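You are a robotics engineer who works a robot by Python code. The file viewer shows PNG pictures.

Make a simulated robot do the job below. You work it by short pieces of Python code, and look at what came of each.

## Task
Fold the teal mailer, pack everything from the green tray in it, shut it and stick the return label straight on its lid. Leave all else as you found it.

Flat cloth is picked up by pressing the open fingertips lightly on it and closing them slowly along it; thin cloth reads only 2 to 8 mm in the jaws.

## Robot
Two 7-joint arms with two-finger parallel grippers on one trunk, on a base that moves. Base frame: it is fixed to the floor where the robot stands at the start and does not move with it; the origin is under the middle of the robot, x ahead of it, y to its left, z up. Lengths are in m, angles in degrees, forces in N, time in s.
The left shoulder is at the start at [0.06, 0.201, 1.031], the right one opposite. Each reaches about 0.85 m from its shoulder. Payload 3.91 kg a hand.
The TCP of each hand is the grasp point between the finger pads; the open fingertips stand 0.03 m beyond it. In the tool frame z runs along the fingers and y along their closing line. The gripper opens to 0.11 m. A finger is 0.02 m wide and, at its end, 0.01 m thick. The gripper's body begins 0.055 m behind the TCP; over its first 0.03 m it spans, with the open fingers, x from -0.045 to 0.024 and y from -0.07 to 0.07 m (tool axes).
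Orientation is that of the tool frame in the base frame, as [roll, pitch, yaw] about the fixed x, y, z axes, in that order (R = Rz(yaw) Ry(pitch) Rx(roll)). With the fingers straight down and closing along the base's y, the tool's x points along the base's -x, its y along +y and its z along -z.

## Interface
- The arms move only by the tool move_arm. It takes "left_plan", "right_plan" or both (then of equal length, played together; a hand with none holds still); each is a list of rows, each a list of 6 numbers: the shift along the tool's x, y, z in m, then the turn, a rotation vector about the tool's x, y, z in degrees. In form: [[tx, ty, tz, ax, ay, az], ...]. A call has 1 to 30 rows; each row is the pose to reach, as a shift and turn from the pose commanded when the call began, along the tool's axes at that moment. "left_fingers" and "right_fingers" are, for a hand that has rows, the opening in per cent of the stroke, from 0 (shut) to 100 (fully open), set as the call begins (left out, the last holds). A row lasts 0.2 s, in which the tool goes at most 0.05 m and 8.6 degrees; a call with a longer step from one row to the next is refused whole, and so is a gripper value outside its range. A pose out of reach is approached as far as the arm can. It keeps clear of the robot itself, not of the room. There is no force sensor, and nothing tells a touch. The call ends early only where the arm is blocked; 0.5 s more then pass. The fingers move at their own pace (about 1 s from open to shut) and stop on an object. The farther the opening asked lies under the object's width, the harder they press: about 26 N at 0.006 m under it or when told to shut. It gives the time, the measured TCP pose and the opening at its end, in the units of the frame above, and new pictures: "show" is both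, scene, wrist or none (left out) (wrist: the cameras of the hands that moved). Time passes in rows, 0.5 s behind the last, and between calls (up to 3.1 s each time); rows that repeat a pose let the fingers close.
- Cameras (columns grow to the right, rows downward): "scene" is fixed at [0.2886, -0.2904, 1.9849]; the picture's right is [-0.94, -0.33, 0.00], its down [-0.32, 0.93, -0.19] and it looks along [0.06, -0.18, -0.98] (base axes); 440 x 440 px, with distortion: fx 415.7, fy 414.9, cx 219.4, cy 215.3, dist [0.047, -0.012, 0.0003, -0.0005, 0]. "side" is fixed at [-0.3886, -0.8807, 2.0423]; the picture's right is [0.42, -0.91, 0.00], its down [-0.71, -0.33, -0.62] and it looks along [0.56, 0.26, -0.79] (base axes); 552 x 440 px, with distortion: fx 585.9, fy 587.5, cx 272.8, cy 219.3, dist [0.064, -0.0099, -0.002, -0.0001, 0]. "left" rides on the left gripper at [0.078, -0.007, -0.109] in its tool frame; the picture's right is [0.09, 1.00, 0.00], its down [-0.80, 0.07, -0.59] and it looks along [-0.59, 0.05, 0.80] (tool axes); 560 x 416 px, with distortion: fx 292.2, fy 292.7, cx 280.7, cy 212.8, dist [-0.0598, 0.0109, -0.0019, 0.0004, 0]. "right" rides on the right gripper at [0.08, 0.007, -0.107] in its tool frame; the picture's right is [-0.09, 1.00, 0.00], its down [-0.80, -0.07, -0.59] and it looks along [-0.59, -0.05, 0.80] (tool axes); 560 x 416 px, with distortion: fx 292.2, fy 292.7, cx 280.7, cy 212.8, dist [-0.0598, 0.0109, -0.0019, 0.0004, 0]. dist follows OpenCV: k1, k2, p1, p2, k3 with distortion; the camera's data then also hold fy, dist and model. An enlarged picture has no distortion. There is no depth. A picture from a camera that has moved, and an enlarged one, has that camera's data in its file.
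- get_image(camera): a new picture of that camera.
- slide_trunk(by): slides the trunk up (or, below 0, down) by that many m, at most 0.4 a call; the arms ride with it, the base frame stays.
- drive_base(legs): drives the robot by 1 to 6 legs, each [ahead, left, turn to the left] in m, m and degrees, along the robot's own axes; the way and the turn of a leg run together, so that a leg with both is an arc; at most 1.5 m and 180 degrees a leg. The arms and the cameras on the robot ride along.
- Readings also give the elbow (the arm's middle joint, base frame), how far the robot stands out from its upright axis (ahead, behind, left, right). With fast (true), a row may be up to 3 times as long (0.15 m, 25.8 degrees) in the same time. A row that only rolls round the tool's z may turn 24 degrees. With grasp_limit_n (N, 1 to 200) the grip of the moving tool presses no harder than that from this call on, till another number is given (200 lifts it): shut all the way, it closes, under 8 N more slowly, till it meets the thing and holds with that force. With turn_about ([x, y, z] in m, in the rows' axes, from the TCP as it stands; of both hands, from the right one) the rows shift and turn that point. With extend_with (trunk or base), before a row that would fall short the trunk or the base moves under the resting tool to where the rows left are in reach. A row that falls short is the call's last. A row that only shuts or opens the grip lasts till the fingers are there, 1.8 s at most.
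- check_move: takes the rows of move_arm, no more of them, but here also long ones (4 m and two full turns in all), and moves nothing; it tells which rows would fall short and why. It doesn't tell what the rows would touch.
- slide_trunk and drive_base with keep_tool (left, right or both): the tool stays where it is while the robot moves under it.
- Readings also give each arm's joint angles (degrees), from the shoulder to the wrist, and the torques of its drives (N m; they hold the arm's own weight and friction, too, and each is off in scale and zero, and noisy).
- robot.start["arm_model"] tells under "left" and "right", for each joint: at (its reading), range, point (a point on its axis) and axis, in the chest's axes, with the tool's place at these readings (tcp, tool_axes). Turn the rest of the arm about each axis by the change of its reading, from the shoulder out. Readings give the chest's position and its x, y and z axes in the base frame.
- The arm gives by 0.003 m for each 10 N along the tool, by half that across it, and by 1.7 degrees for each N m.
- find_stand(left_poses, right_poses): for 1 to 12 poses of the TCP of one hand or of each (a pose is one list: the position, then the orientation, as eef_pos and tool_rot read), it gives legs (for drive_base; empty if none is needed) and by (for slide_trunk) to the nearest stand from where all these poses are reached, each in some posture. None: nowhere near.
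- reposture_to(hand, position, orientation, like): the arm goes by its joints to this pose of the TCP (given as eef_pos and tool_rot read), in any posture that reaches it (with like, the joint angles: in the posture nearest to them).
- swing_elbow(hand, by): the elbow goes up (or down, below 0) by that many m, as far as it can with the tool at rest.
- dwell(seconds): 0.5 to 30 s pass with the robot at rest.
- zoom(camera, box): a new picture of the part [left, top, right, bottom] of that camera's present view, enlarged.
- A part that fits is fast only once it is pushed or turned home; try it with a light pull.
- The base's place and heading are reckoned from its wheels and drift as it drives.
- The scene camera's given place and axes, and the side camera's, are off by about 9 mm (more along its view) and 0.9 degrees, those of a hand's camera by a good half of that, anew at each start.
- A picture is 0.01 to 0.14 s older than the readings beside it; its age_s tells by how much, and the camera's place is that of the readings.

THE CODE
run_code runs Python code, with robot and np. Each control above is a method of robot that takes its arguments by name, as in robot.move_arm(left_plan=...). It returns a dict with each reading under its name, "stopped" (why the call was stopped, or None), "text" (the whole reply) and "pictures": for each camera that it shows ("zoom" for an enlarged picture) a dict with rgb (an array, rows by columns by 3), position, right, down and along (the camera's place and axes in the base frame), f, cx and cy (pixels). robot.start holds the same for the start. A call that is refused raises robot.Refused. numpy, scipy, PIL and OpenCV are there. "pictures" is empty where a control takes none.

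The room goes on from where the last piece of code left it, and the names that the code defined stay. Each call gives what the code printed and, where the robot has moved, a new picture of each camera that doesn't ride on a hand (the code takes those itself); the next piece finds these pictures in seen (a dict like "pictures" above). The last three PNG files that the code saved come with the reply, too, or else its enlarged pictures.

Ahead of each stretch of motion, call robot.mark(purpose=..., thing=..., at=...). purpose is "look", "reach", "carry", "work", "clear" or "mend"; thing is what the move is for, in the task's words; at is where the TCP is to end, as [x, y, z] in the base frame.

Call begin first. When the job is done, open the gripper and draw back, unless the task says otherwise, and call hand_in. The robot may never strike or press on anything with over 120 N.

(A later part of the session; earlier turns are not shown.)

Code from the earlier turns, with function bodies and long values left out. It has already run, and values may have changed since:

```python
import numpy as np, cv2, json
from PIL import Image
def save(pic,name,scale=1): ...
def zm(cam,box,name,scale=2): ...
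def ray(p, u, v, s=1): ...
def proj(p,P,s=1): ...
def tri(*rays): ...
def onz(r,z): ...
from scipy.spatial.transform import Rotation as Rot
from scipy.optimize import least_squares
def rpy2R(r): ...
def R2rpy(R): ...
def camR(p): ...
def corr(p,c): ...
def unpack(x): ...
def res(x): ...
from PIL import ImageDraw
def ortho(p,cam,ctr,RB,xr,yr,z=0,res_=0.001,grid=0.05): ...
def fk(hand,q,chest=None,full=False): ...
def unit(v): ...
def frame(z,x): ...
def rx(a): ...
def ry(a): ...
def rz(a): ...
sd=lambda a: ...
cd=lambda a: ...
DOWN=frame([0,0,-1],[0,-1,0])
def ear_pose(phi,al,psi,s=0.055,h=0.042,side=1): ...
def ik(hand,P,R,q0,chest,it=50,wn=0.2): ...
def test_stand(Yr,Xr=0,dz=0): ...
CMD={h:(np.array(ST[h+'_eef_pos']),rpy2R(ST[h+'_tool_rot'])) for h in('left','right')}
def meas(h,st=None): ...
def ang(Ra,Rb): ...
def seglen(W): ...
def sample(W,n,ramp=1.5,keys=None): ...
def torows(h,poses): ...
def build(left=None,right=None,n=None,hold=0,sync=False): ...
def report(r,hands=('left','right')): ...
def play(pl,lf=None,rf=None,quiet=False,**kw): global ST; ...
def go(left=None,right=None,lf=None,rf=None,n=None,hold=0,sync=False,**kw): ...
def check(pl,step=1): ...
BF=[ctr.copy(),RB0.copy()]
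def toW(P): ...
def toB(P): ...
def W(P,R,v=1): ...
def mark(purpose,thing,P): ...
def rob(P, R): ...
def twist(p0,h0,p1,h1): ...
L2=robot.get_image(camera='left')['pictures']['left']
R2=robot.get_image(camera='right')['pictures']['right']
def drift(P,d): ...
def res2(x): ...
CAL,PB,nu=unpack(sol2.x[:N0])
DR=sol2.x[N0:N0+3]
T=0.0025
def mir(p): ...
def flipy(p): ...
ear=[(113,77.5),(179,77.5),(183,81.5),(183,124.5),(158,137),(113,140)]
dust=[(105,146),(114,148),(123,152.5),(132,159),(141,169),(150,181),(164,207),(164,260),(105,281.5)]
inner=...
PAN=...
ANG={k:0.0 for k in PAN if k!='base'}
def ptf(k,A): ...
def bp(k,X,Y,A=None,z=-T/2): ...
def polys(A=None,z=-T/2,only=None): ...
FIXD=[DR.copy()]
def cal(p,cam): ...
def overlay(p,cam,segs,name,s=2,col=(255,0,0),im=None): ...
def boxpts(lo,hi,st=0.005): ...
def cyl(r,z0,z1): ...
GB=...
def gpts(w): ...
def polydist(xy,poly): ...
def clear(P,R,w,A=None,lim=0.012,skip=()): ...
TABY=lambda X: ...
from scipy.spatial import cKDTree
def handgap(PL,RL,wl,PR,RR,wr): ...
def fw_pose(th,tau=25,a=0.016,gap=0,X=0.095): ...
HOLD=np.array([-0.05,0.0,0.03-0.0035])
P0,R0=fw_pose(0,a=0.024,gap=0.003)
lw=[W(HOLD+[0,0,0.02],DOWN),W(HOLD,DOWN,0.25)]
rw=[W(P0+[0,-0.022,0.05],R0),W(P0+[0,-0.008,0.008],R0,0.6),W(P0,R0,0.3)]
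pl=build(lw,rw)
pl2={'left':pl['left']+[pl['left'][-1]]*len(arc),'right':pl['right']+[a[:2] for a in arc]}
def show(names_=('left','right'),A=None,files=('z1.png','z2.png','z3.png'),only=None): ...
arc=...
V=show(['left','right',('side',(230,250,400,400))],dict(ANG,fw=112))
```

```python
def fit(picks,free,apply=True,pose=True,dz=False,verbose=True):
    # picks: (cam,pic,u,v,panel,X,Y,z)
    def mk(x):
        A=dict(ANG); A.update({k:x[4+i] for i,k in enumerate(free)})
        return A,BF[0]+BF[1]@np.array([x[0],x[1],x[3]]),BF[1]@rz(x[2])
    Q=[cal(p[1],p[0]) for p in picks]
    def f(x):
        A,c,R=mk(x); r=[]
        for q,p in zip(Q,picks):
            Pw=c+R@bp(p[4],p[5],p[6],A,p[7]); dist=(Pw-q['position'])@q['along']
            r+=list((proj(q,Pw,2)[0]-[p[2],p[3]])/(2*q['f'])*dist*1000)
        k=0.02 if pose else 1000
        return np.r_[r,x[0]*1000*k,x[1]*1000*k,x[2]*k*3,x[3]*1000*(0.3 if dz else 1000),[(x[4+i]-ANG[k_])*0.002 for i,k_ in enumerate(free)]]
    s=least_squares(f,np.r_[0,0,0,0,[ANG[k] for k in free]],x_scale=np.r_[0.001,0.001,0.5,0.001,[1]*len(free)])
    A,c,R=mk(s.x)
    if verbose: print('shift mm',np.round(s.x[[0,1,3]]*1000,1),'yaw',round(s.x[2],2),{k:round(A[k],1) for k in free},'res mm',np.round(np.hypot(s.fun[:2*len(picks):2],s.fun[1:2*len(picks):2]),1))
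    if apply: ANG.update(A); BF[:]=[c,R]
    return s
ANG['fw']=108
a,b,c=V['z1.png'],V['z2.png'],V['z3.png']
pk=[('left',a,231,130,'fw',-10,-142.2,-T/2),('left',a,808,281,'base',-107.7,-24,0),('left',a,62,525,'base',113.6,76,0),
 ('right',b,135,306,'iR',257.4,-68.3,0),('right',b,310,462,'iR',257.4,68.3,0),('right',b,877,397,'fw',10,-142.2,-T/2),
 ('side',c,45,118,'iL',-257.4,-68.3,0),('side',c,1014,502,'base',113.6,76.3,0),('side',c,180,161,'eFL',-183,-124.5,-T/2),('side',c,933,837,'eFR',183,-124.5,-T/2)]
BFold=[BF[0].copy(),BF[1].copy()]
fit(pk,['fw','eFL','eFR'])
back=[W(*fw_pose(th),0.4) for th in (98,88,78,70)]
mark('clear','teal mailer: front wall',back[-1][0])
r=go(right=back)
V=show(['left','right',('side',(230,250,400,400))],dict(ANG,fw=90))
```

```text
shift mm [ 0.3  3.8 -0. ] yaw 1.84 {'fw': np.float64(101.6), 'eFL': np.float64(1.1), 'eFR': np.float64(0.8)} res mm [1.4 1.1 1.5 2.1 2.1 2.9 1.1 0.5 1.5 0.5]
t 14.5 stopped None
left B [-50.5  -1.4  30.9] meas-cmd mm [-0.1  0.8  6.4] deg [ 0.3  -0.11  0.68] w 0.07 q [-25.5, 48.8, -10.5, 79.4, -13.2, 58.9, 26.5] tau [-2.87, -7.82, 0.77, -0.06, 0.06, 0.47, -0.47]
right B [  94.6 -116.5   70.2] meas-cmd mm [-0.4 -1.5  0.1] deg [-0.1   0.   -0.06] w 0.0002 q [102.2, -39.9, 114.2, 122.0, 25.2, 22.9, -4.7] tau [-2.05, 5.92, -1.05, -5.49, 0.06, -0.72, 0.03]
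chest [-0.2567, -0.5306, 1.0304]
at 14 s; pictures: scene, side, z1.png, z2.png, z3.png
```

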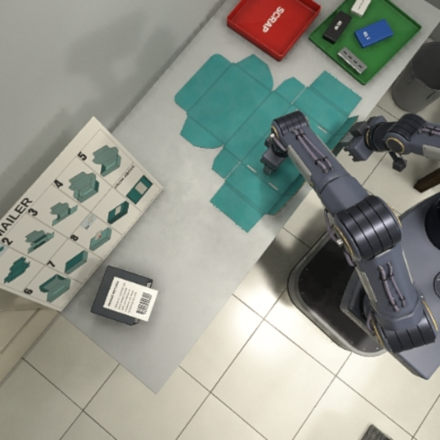

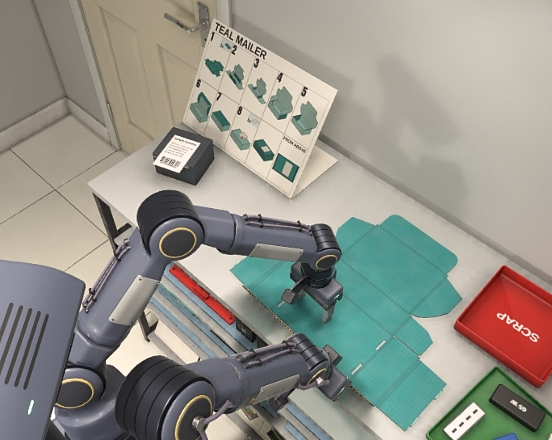

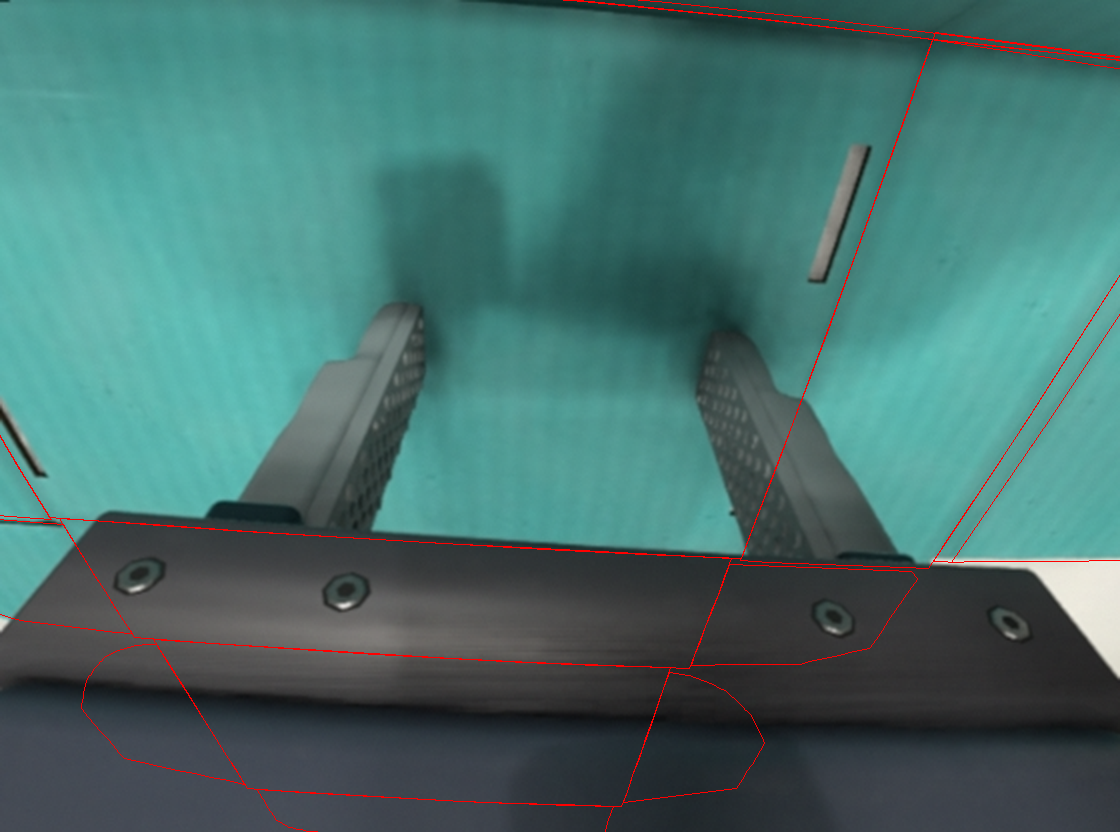

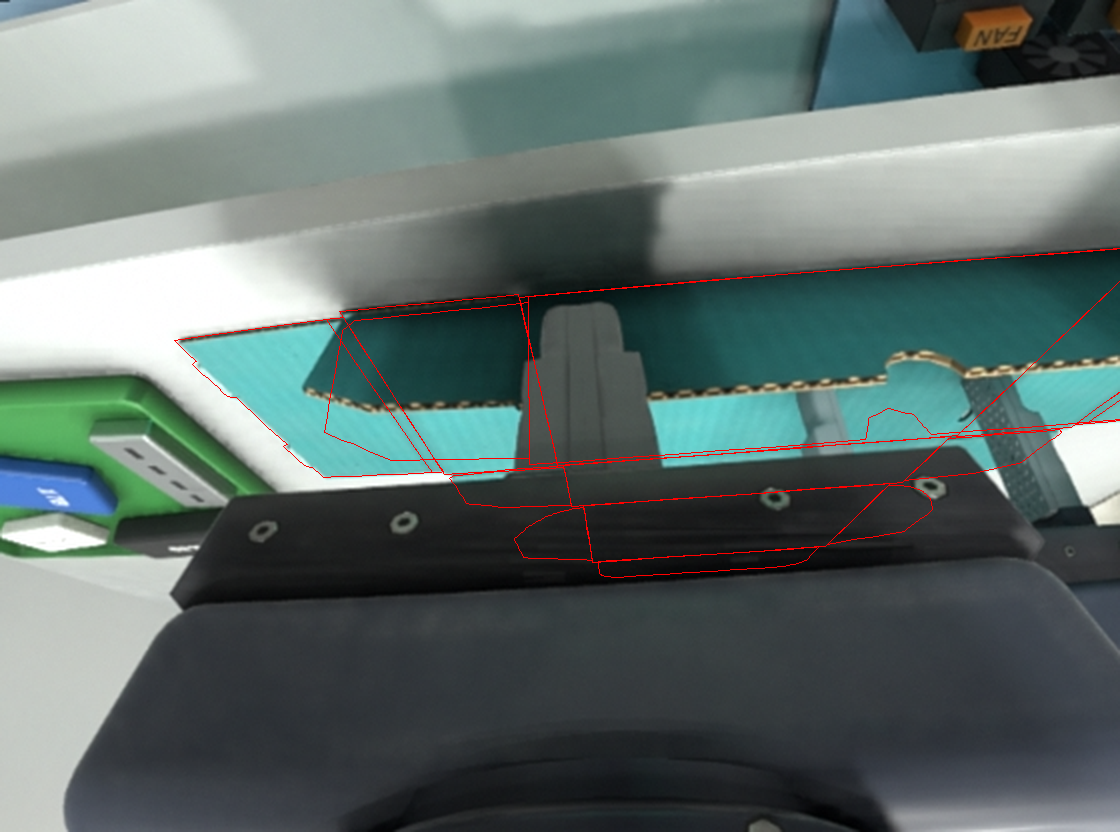

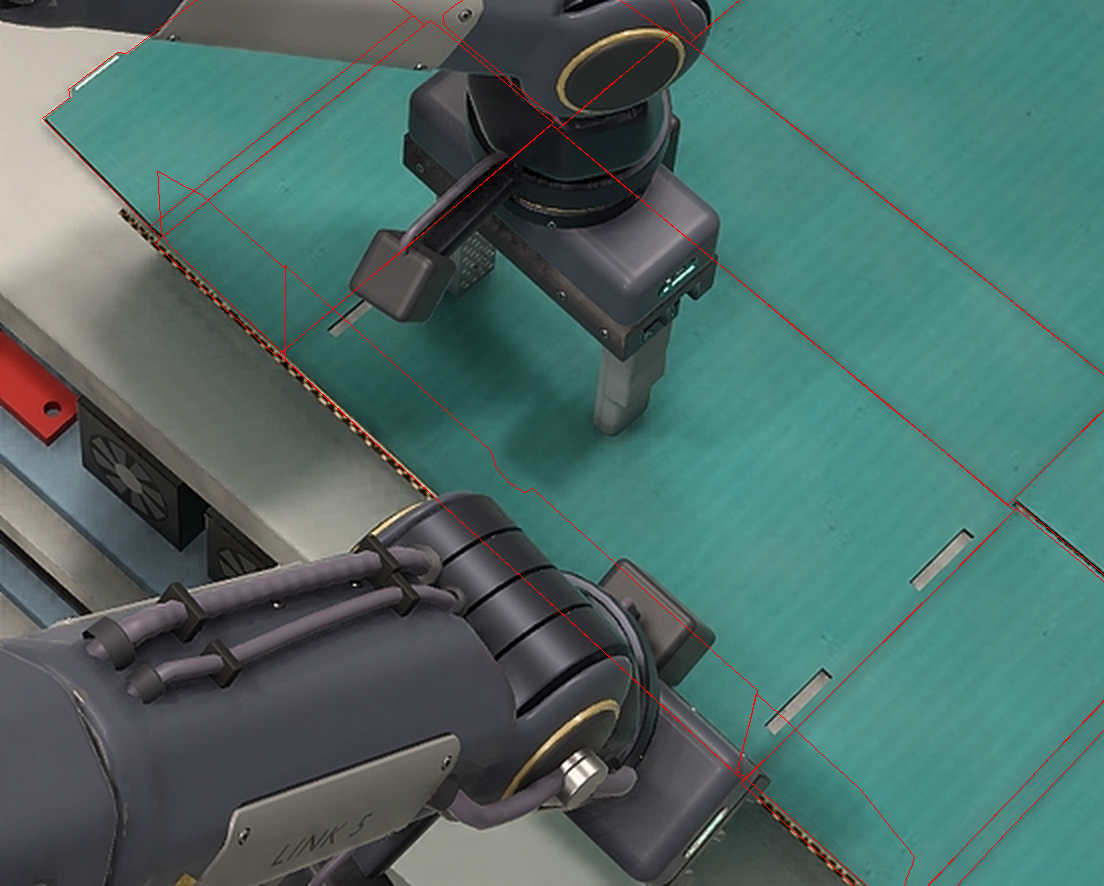

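```python
a,b,c=V['z1.png'],V['z2.png'],V['z3.png']
ANG['fw']=70
pk=[('left',a,808,281,'base',-107.7,-24,0),('left',a,62,525,'base',113.6,76,0),
 ('right',b,175,342,'iR',257.4,-68.3,0),('right',b,886,380,'fw',10,-142.2,-T/2),('right',b,967,374,'fw',-10,-142.2,-T/2),('right',b,305,391,'eFR',183,-124.5,-T/2),
 ('side',c,45,118,'iL',-257.4,-68.3,0),('side',c,1014,502,'base',113.6,76.3,0),('side',c,122,212,'eFL',-183,-124.5,-T/2)]
fit(pk,['fw'])
P,R=meas('right'); print(clear(toB(P),BF[1].T@R,0)); P,R=CMD['right']; print(clear(toB(P),BF[1].T@R,0))
V2=show([('scene',(300,95,400,195)),('right',(220,130,360,235))],False)
```

```text
shift mm [ 0.4  0.5 -0. ] yaw 0.18 {'fw': np.float64(67.2)} res mm [0.8 1.3 1.4 1.6 0.4 2.5 0.7 0.8 1.4]
{('fp', 'fw'): np.float64(0.0), ('fm', 'fw'): np.float64(0.0), ('fm', 'eFR'): np.float64(6.1)}
{('fp', 'fw'): np.float64(0.0), ('fm', 'fw'): np.float64(0.0), ('fm', 'eFR'): np.float64(5.4)}
at 14 s; pictures: z1.png, z2.png
```

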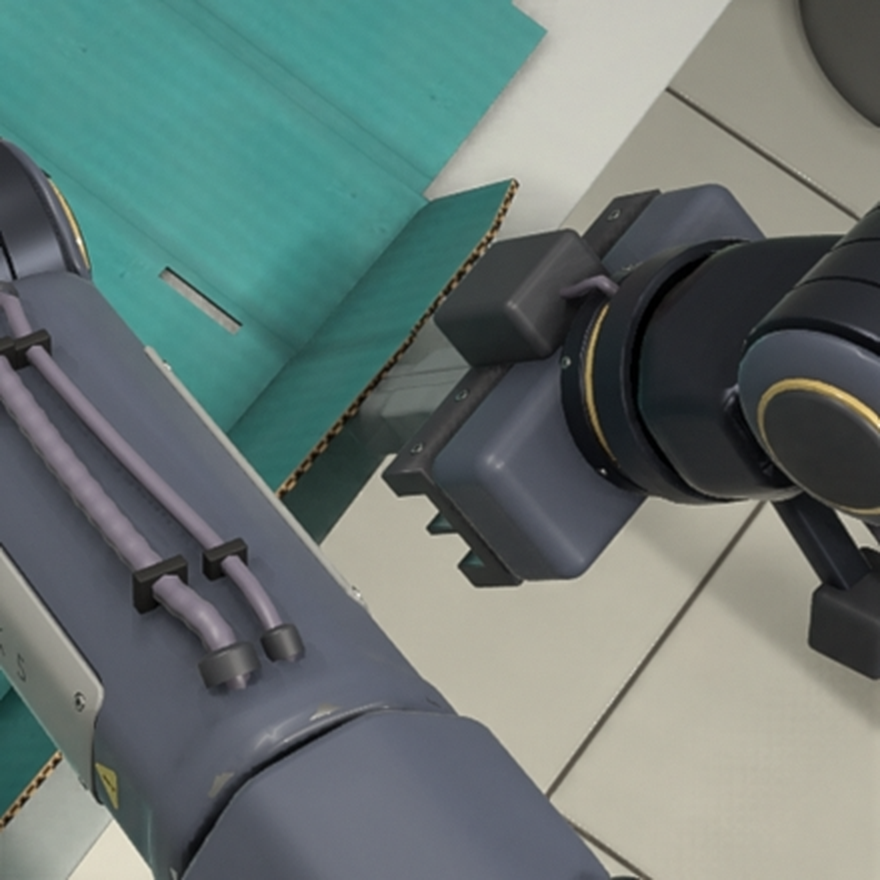

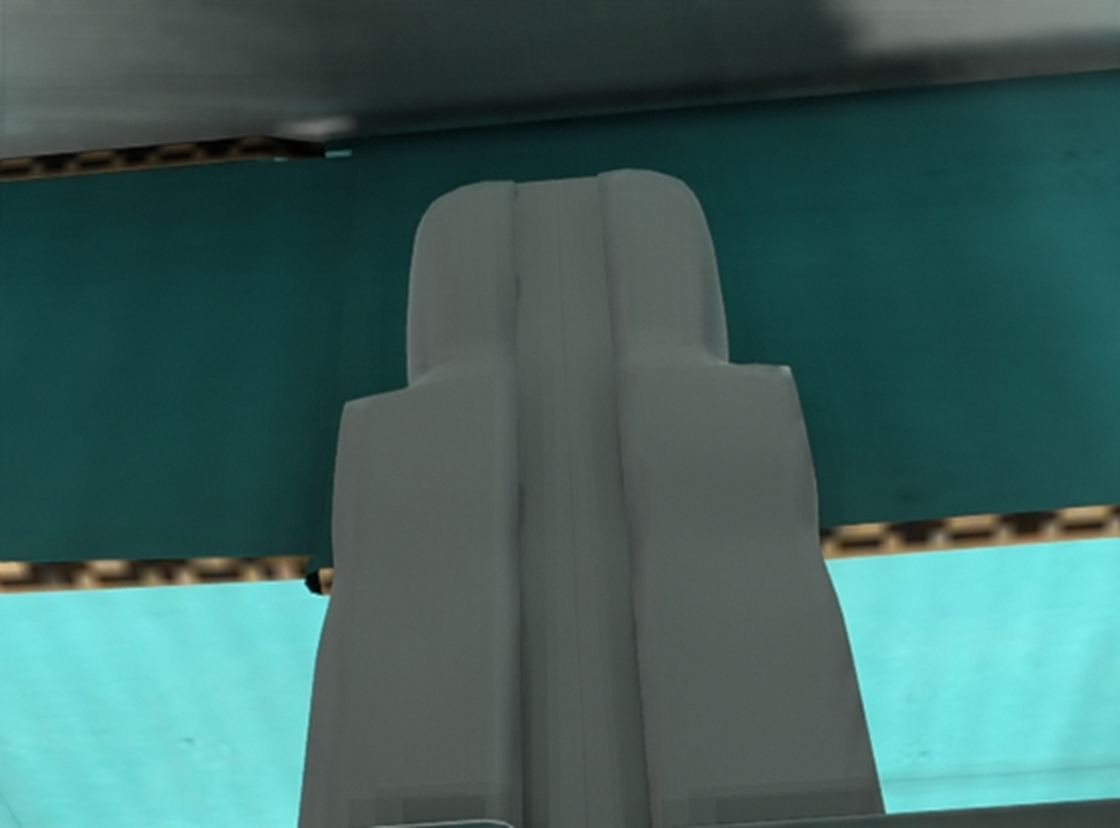

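```python
back=[W(*fw_pose(th,gap=0.001),0.4) for th in (60,50,42)]
mark('clear','teal mailer: front wall',back[-1][0])
r=go(right=back)
V=show(['right',('side',(230,250,400,400)),('scene',(300,95,400,195))],dict(ANG,fw=55))
```

```text
t 15.5 stopped None
left B [-50.9  -1.8  30.9] meas-cmd mm [-0.1  0.8  6.4] deg [ 0.3  -0.11  0.68] w 0.07 q [-25.5, 48.8, -10.5, 79.4, -13.2, 58.9, 26.5] tau [-2.6, -7.57, 0.89, -0.17, 0.11, 0.49, -0.49]
right B [  93.6 -141.7   51.6] meas-cmd mm [-1.4 -0.1  0.3] deg [ 0.1  -0.09 -0.18] w 0.0002 q [100.8, -39.2, 115.7, 127.8, 26.6, 17.6, -4.8] tau [-2.01, 5.96, -1.04, -4.35, 0.03, -0.53, -0.02]
chest [-0.2567, -0.5306, 1.0304]
at 16 s; pictures: scene, side, z1.png, z2.png, z3.png
```

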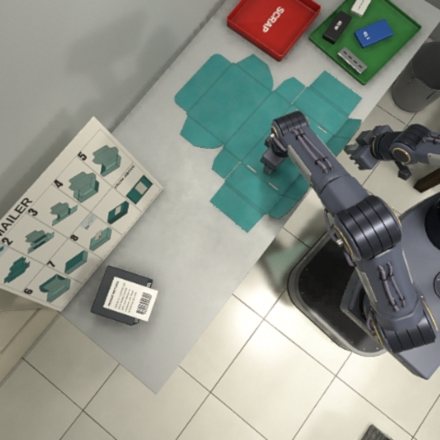

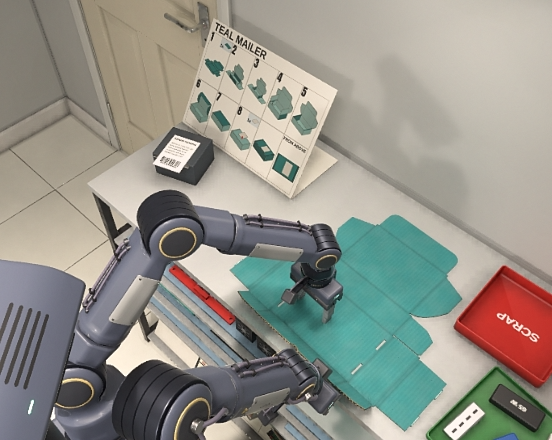

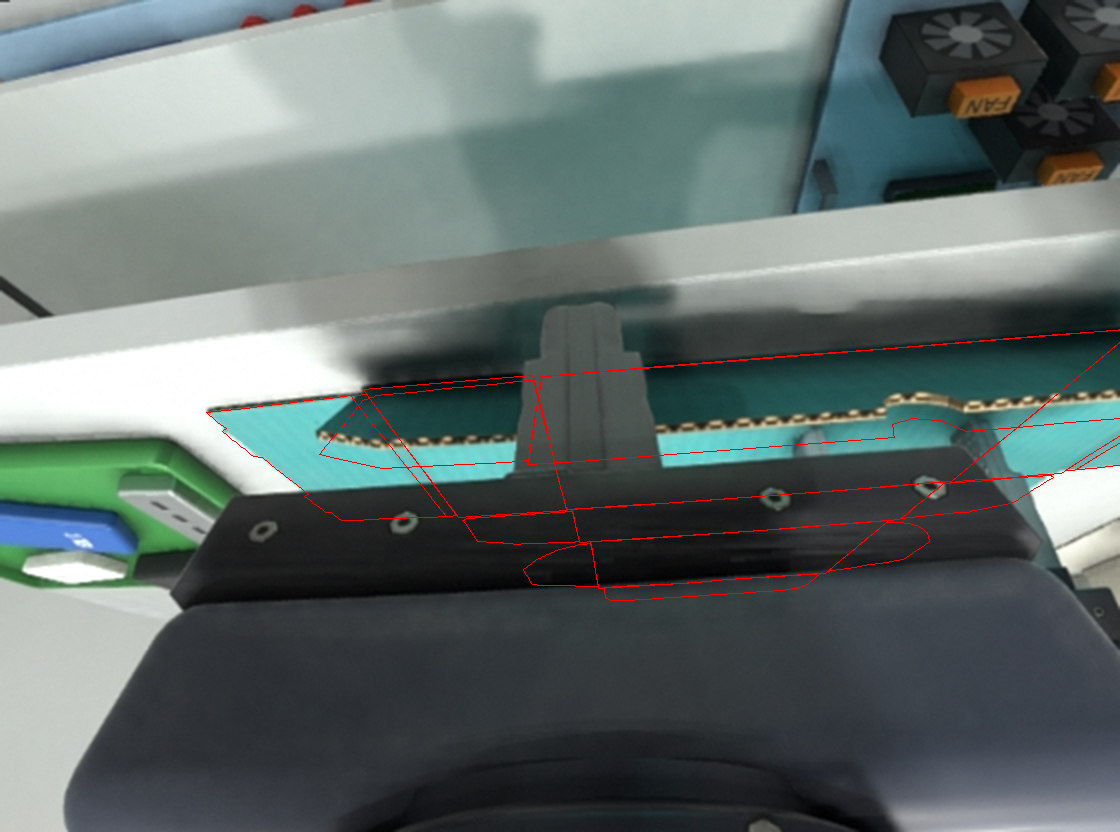

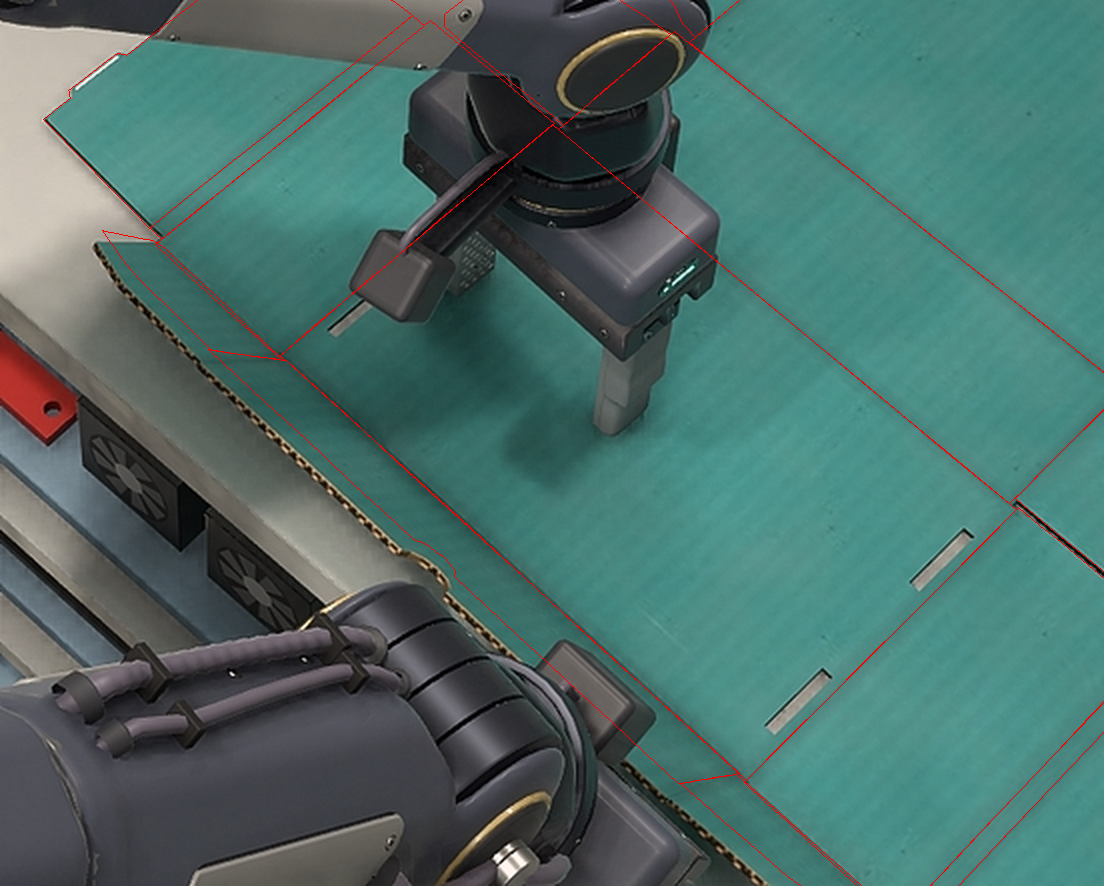

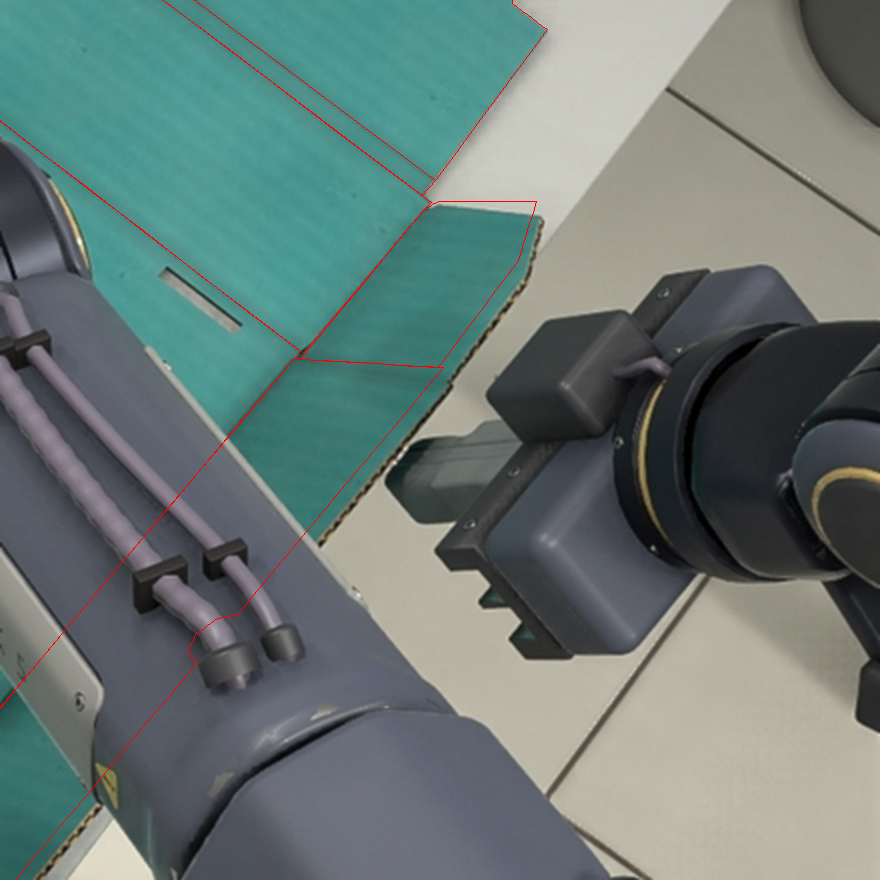

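```python
a,b,c=V['z1.png'],V['z2.png'],V['z3.png']
ANG['fw']=48
pk=[('right',a,206,412,'iR',257.4,-68.3,0),('right',a,887,409,'fw',10,-142.2,-T/2),('right',a,967,407,'fw',-10,-142.2,-T/2),('right',a,319,434,'eFR',183,-124.5,-T/2),
 ('side',b,45,118,'iL',-257.4,-68.3,0),('side',b,1014,502,'base',113.6,76.3,0),('side',b,96,245,'eFL',-183,-124.5,-T/2),('scene',c,541,217,'eFR',183,-124.5,-T/2),('scene',c,548,31,'iR',257.4,-68.3,0)]
fit(pk,['fw'])
P,R=meas('right'); print(clear(toB(P),BF[1].T@R,0)); P,R=CMD['right']; print(clear(toB(P),BF[1].T@R,0))
V2=show([('scene',(335,125,375,165))],False)
```

```text
shift mm [ 0.3  0.5 -0. ] yaw -0.09 {'fw': np.float64(47.9)} res mm [1.6 2.7 0.9 1.9 0.5 1.1 0.9 1.4 1.2]
{('fp', 'fw'): np.float64(7.4), ('fm', 'fw'): np.float64(7.4), ('fm', 'eFR'): np.float64(9.1)}
{('fp', 'fw'): np.float64(7.4), ('fm', 'fw'): np.float64(7.4), ('fm', 'eFR'): np.float64(8.5)}
at 16 s; pictures: z1.png
```

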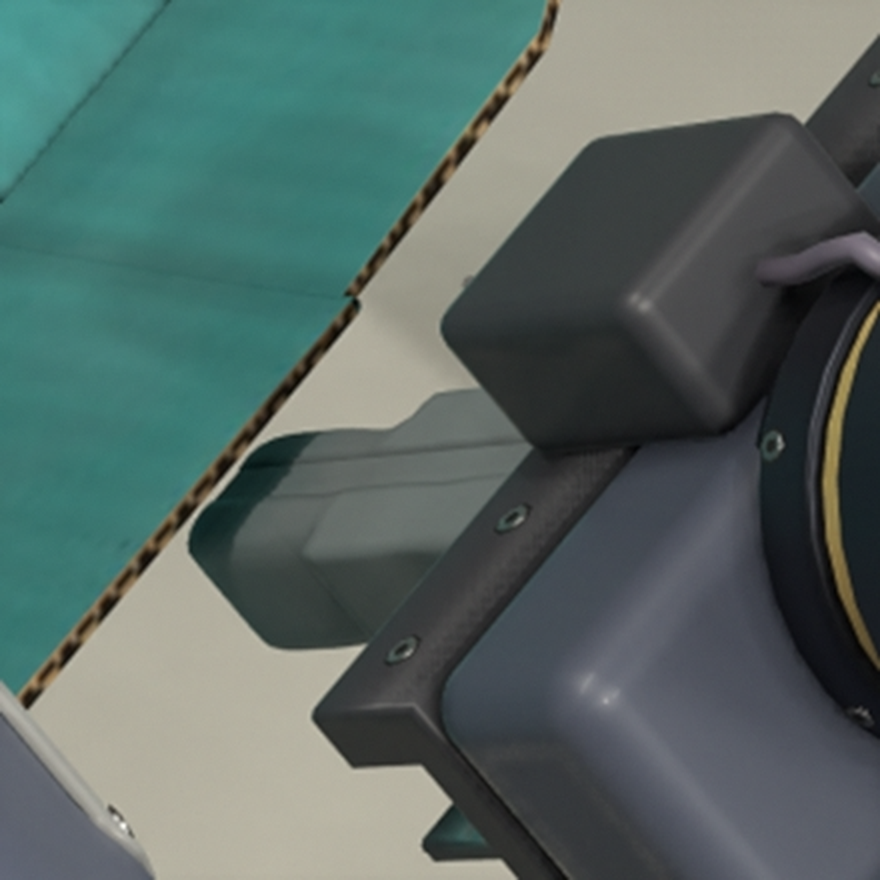

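```python
GB['body']=np.vstack([boxpts([-0.024,-0.07,-0.085],[0.024,0.07,-0.055]),boxpts([-0.028,-0.065,-0.105],[0.028,0.065,-0.085]),boxpts([-0.048,-0.022,-0.10],[-0.024,0.022,-0.056])])
def cur(h): P,R=CMD[h]; return toB(P),BF[1].T@R
PL,RL=cur('left'); print(PL)
for X in (0.095,0.08,0.07):
  for th in(90,130,150):
    P,R=fw_pose(th,X=X,a=0.012); print(X,th,P,clear(P,R,0,dict(ANG,fw=th)),handgap(PL+[0,0,0.005],RL,0.07,P,R,0))
print(clear(PL+[0,0,0.005],RL,0.07,dict(ANG,fw=150)))
arc=[W(*fw_pose(th,X=0.08,a=0.013),0.36) for th in (48,56,65,75,85,95,105,115,125,135)]+[W(*fw_pose(th,X=0.08,a=0.013),0.25) for th in (143,151)]
pl=build(right=arc,hold=3); print(len(pl['right'])); check(pl);
```

```text
[-0.0511 -0.0031  0.0245]
0.095 90 [ 0.095  -0.0973  0.0777] {('fp', 'fw'): np.float64(0.0), ('fm', 'fw'): np.float64(0.0), ('fm', 'eFR'): np.float64(8.0)} 54.3
0.095 130 [ 0.095  -0.061   0.0654] {('fp', 'fw'): np.float64(0.0), ('fm', 'fw'): np.float64(0.0), ('fm', 'eFR'): np.float64(8.0)} 31.6
0.095 150 [ 0.095  -0.0482  0.0508] {('fp', 'fw'): np.float64(0.0), ('fm', 'fw'): np.float64(0.0), ('fm', 'eFR'): np.float64(8.0)} 20.7
0.08 90 [ 0.08   -0.0973  0.0777] {('fp', 'fw'): np.float64(0.0), ('fm', 'fw'): np.float64(0.0)} 39.3
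0.08 130 [ 0.08   -0.061   0.0654] {('fp', 'fw'): np.float64(0.0), ('fm', 'fw'): np.float64(0.0)} 29.3
0.08 150 [ 0.08   -0.0482  0.0508] {('fp', 'fw'): np.float64(0.0), ('fm', 'fw'): np.float64(0.0)} 16.9
0.07 90 [ 0.07   -0.0973  0.0777] {('fp', 'fw'): np.float64(0.0), ('fm', 'fw'): np.float64(0.0)} 29.3
0.07 130 [ 0.07   -0.061   0.0654] {('fp', 'fw'): np.float64(0.0), ('fm', 'fw'): np.float64(0.0)} 28.4
0.07 150 [ 0.07   -0.0482  0.0508] {('fp', 'fw'): np.float64(0.0), ('fm', 'fw'): np.float64(0.0)} 16.9
{('fp', 'table'): np.float64(2.0), ('fp', 'base'): np.float64(0.0), ('fp', 'fw'): np.float64(2.9), ('fp', 'eFL'): np.float64(11.7), ('fm', 'table'): np.float64(2.0), ('fm', 'base'): np.float64(0.0), ('fm', 'fw'): np.float64(0.8)}
13
every row is in reach
at 16 s; pictures: scene, side
```

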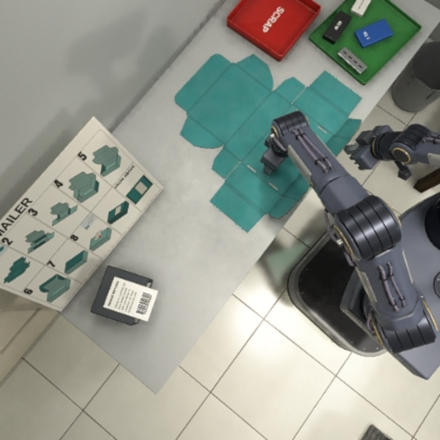

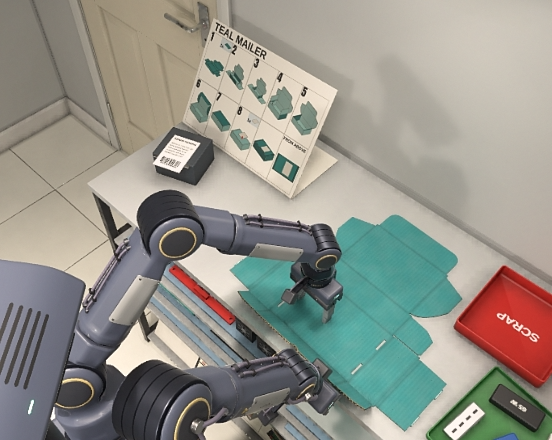

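```python
mark('work','teal mailer: front wall',arc[-1][0])
r=go(right=arc[:-2])
V=show(['left','right',('side',(230,250,400,400))],dict(ANG,fw=133))
```

```text
t 17.6 stopped None
left B [-51.2  -2.3  30.9] meas-cmd mm [-0.1  0.8  6.4] deg [ 0.4  -0.01  0.68] w 0.07 q [-25.5, 48.8, -10.5, 79.4, -13.2, 58.9, 26.5] tau [-2.7, -7.16, 0.77, -0.15, 0.08, 0.6, -0.46]
right B [ 78.9 -60.1  61. ] meas-cmd mm [-1.1 -2.1 -0.5] deg [-0.3  -0.09  0.01] w 0.0002 q [112.7, -46.1, 121.0, 110.7, 28.2, 25.7, -6.2] tau [-2.17, 9.31, -2.32, -6.04, 0.0, -1.14, -0.05]
chest [-0.2568, -0.5305, 1.0304]
at 18 s; pictures: scene, side, z1.png, z2.png, z3.png
```

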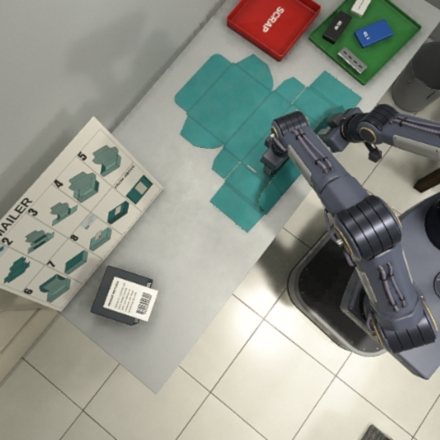

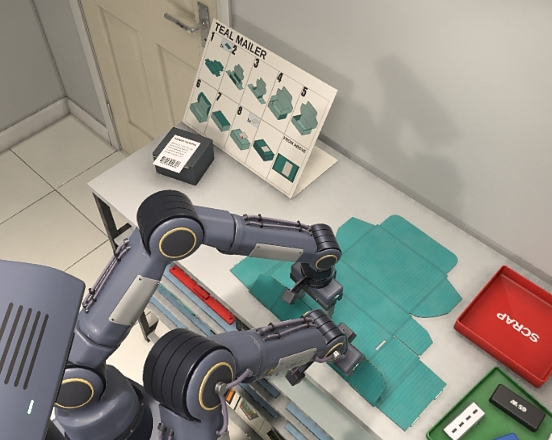

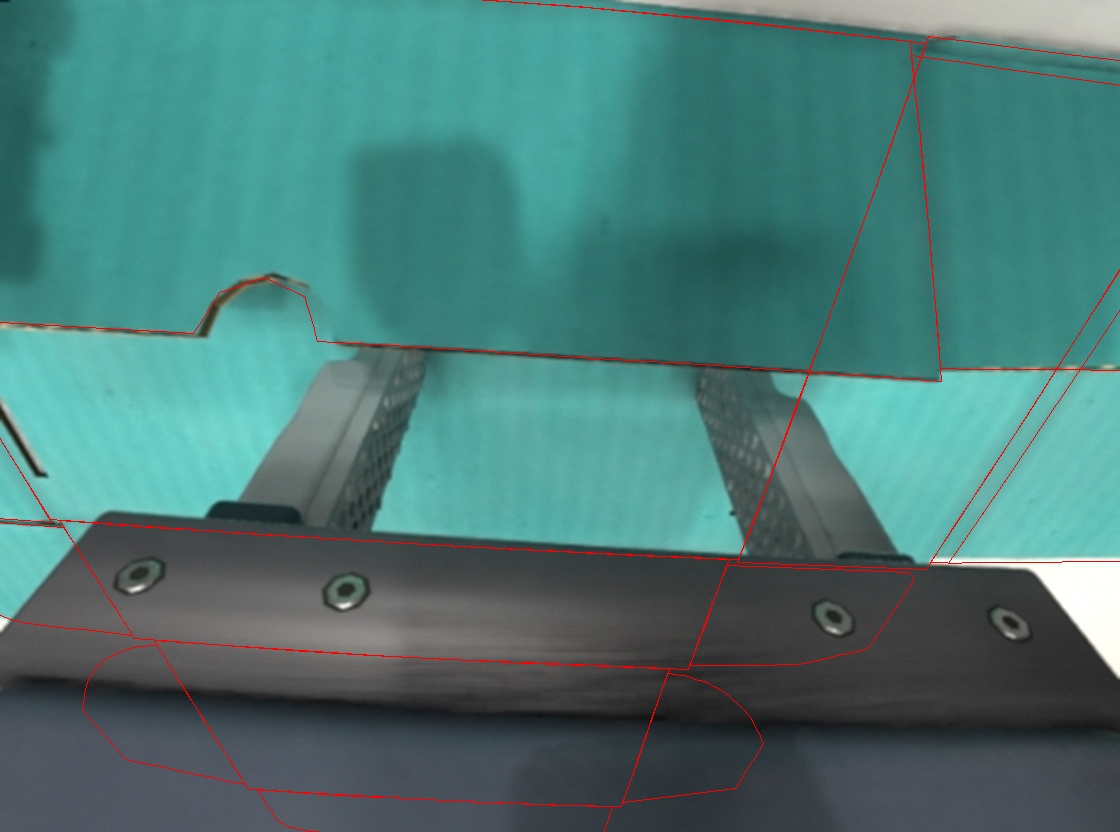

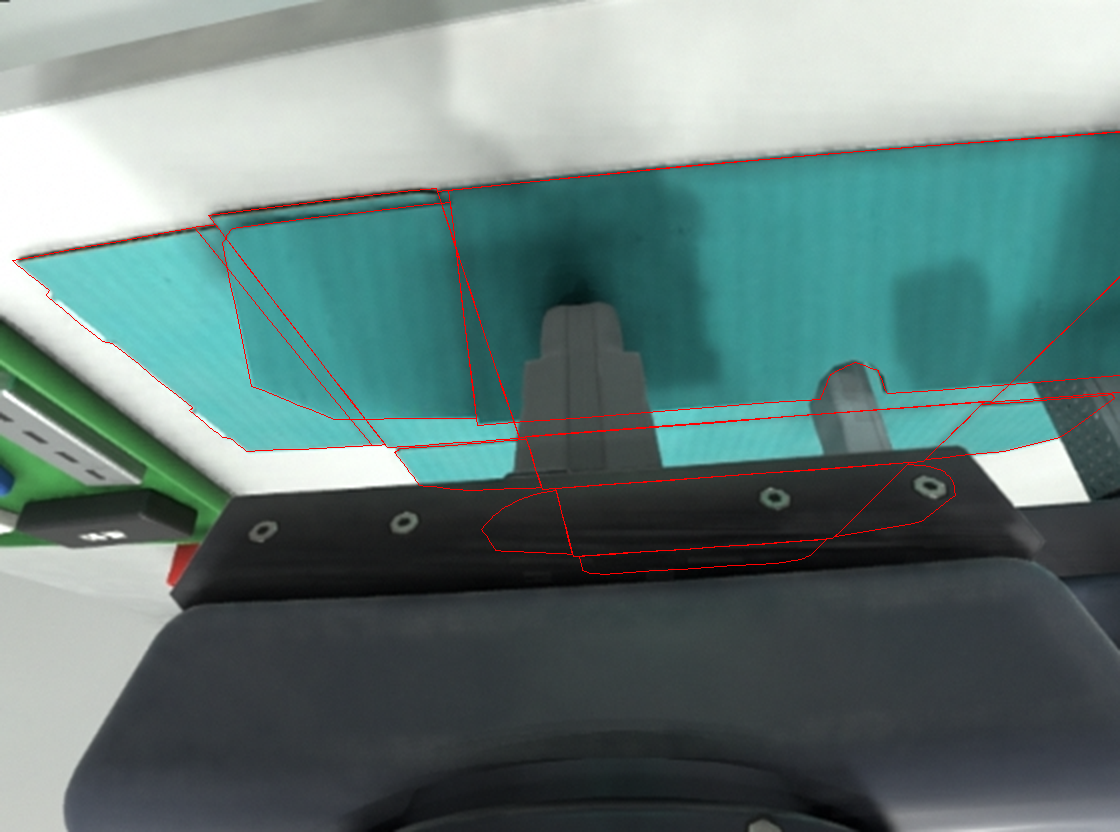

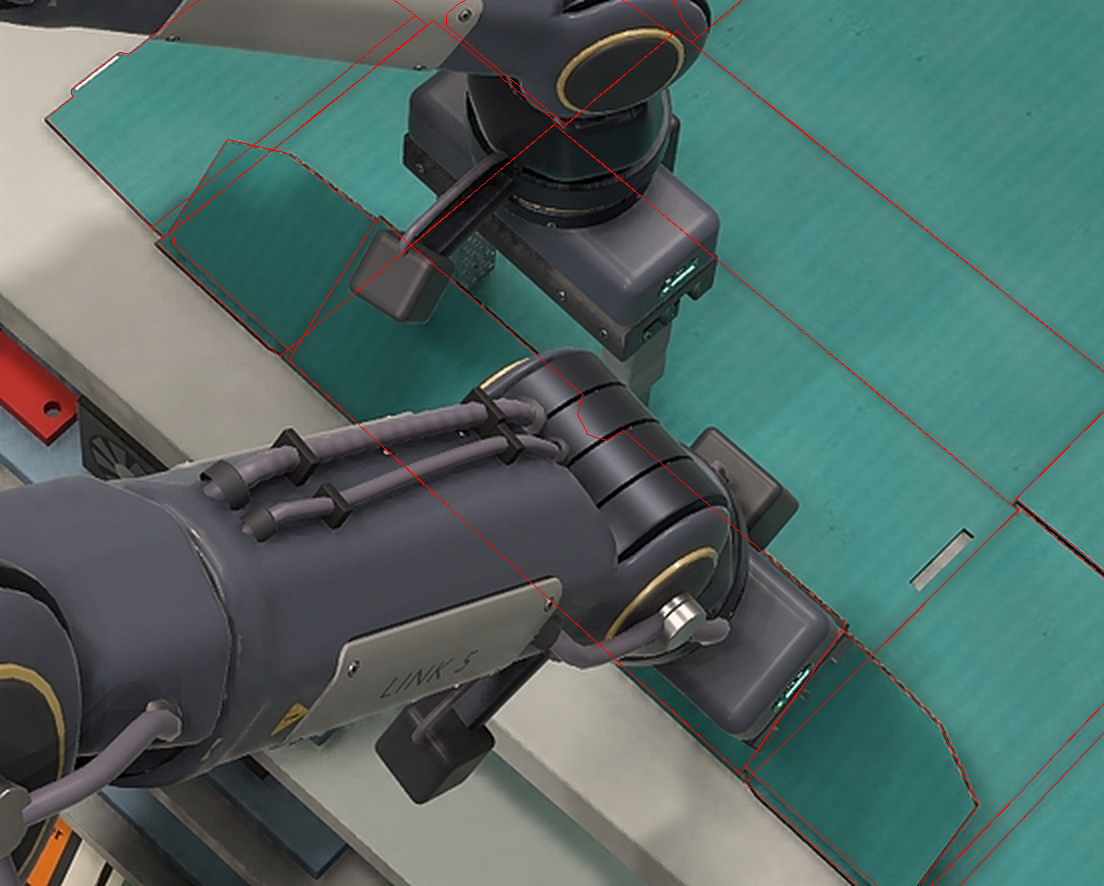

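```python
r=go(right=arc[-2:],hold=2)
V0=show(['left'],dict(ANG,fw=149),files=('z3.png',))
back=[W(*fw_pose(th,X=0.09,a=0.011),0.5) for th in (135,120,105,90,75,64)]
mark('clear','teal mailer: front wall',back[-1][0])
r=go(right=back)
V=show(['right',('side',(230,250,400,400))],dict(ANG,fw=80))
```

```text
t 18.8 stopped None
left B [-51.4  -2.5  30.9] meas-cmd mm [-0.3  0.6  6.4] deg [ 0.6  -0.02  0.68] w 0.07 q [-25.5, 48.9, -10.5, 79.3, -13.2, 58.8, 26.4] tau [-3.04, -8.01, 0.97, 0.42, 0.25, 0.99, -0.4]
right B [ 79.5 -51.8  54.1] meas-cmd mm [-0.5 -3.3  4.6] deg [ 0.1  -0.09  0.01] w 0.0002 q [115.1, -47.2, 123.0, 109.7, 29.0, 24.3, -7.1] tau [-0.62, 6.09, -0.97, -4.78, 0.21, -1.21, -0.01]
chest [-0.2558, -0.5296, 1.0306]
t 20.5 stopped None
left B [-51.4  -2.5  30.9] meas-cmd mm [-0.3  0.6  6.4] deg [ 0.4  -0.01  0.38] w 0.07 q [-25.5, 48.8, -10.5, 79.4, -13.2, 59.0, 26.4] tau [-2.89, -7.75, 0.76, -0.36, 0.11, 0.39, -0.36]
right B [  89.6 -122.8   73.2] meas-cmd mm [-0.4 -0.4  0.9] deg [-0.    0.   -0.05] w 0.0002 q [99.9, -40.1, 112.9, 122.7, 25.9, 23.3, -4.4] tau [-2.17, 5.92, -1.56, -4.7, 0.05, -0.44, 0.03]
chest [-0.255, -0.5286, 1.0311]
at 20 s; pictures: scene, side, z3.png, z1.png, z2.png
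```

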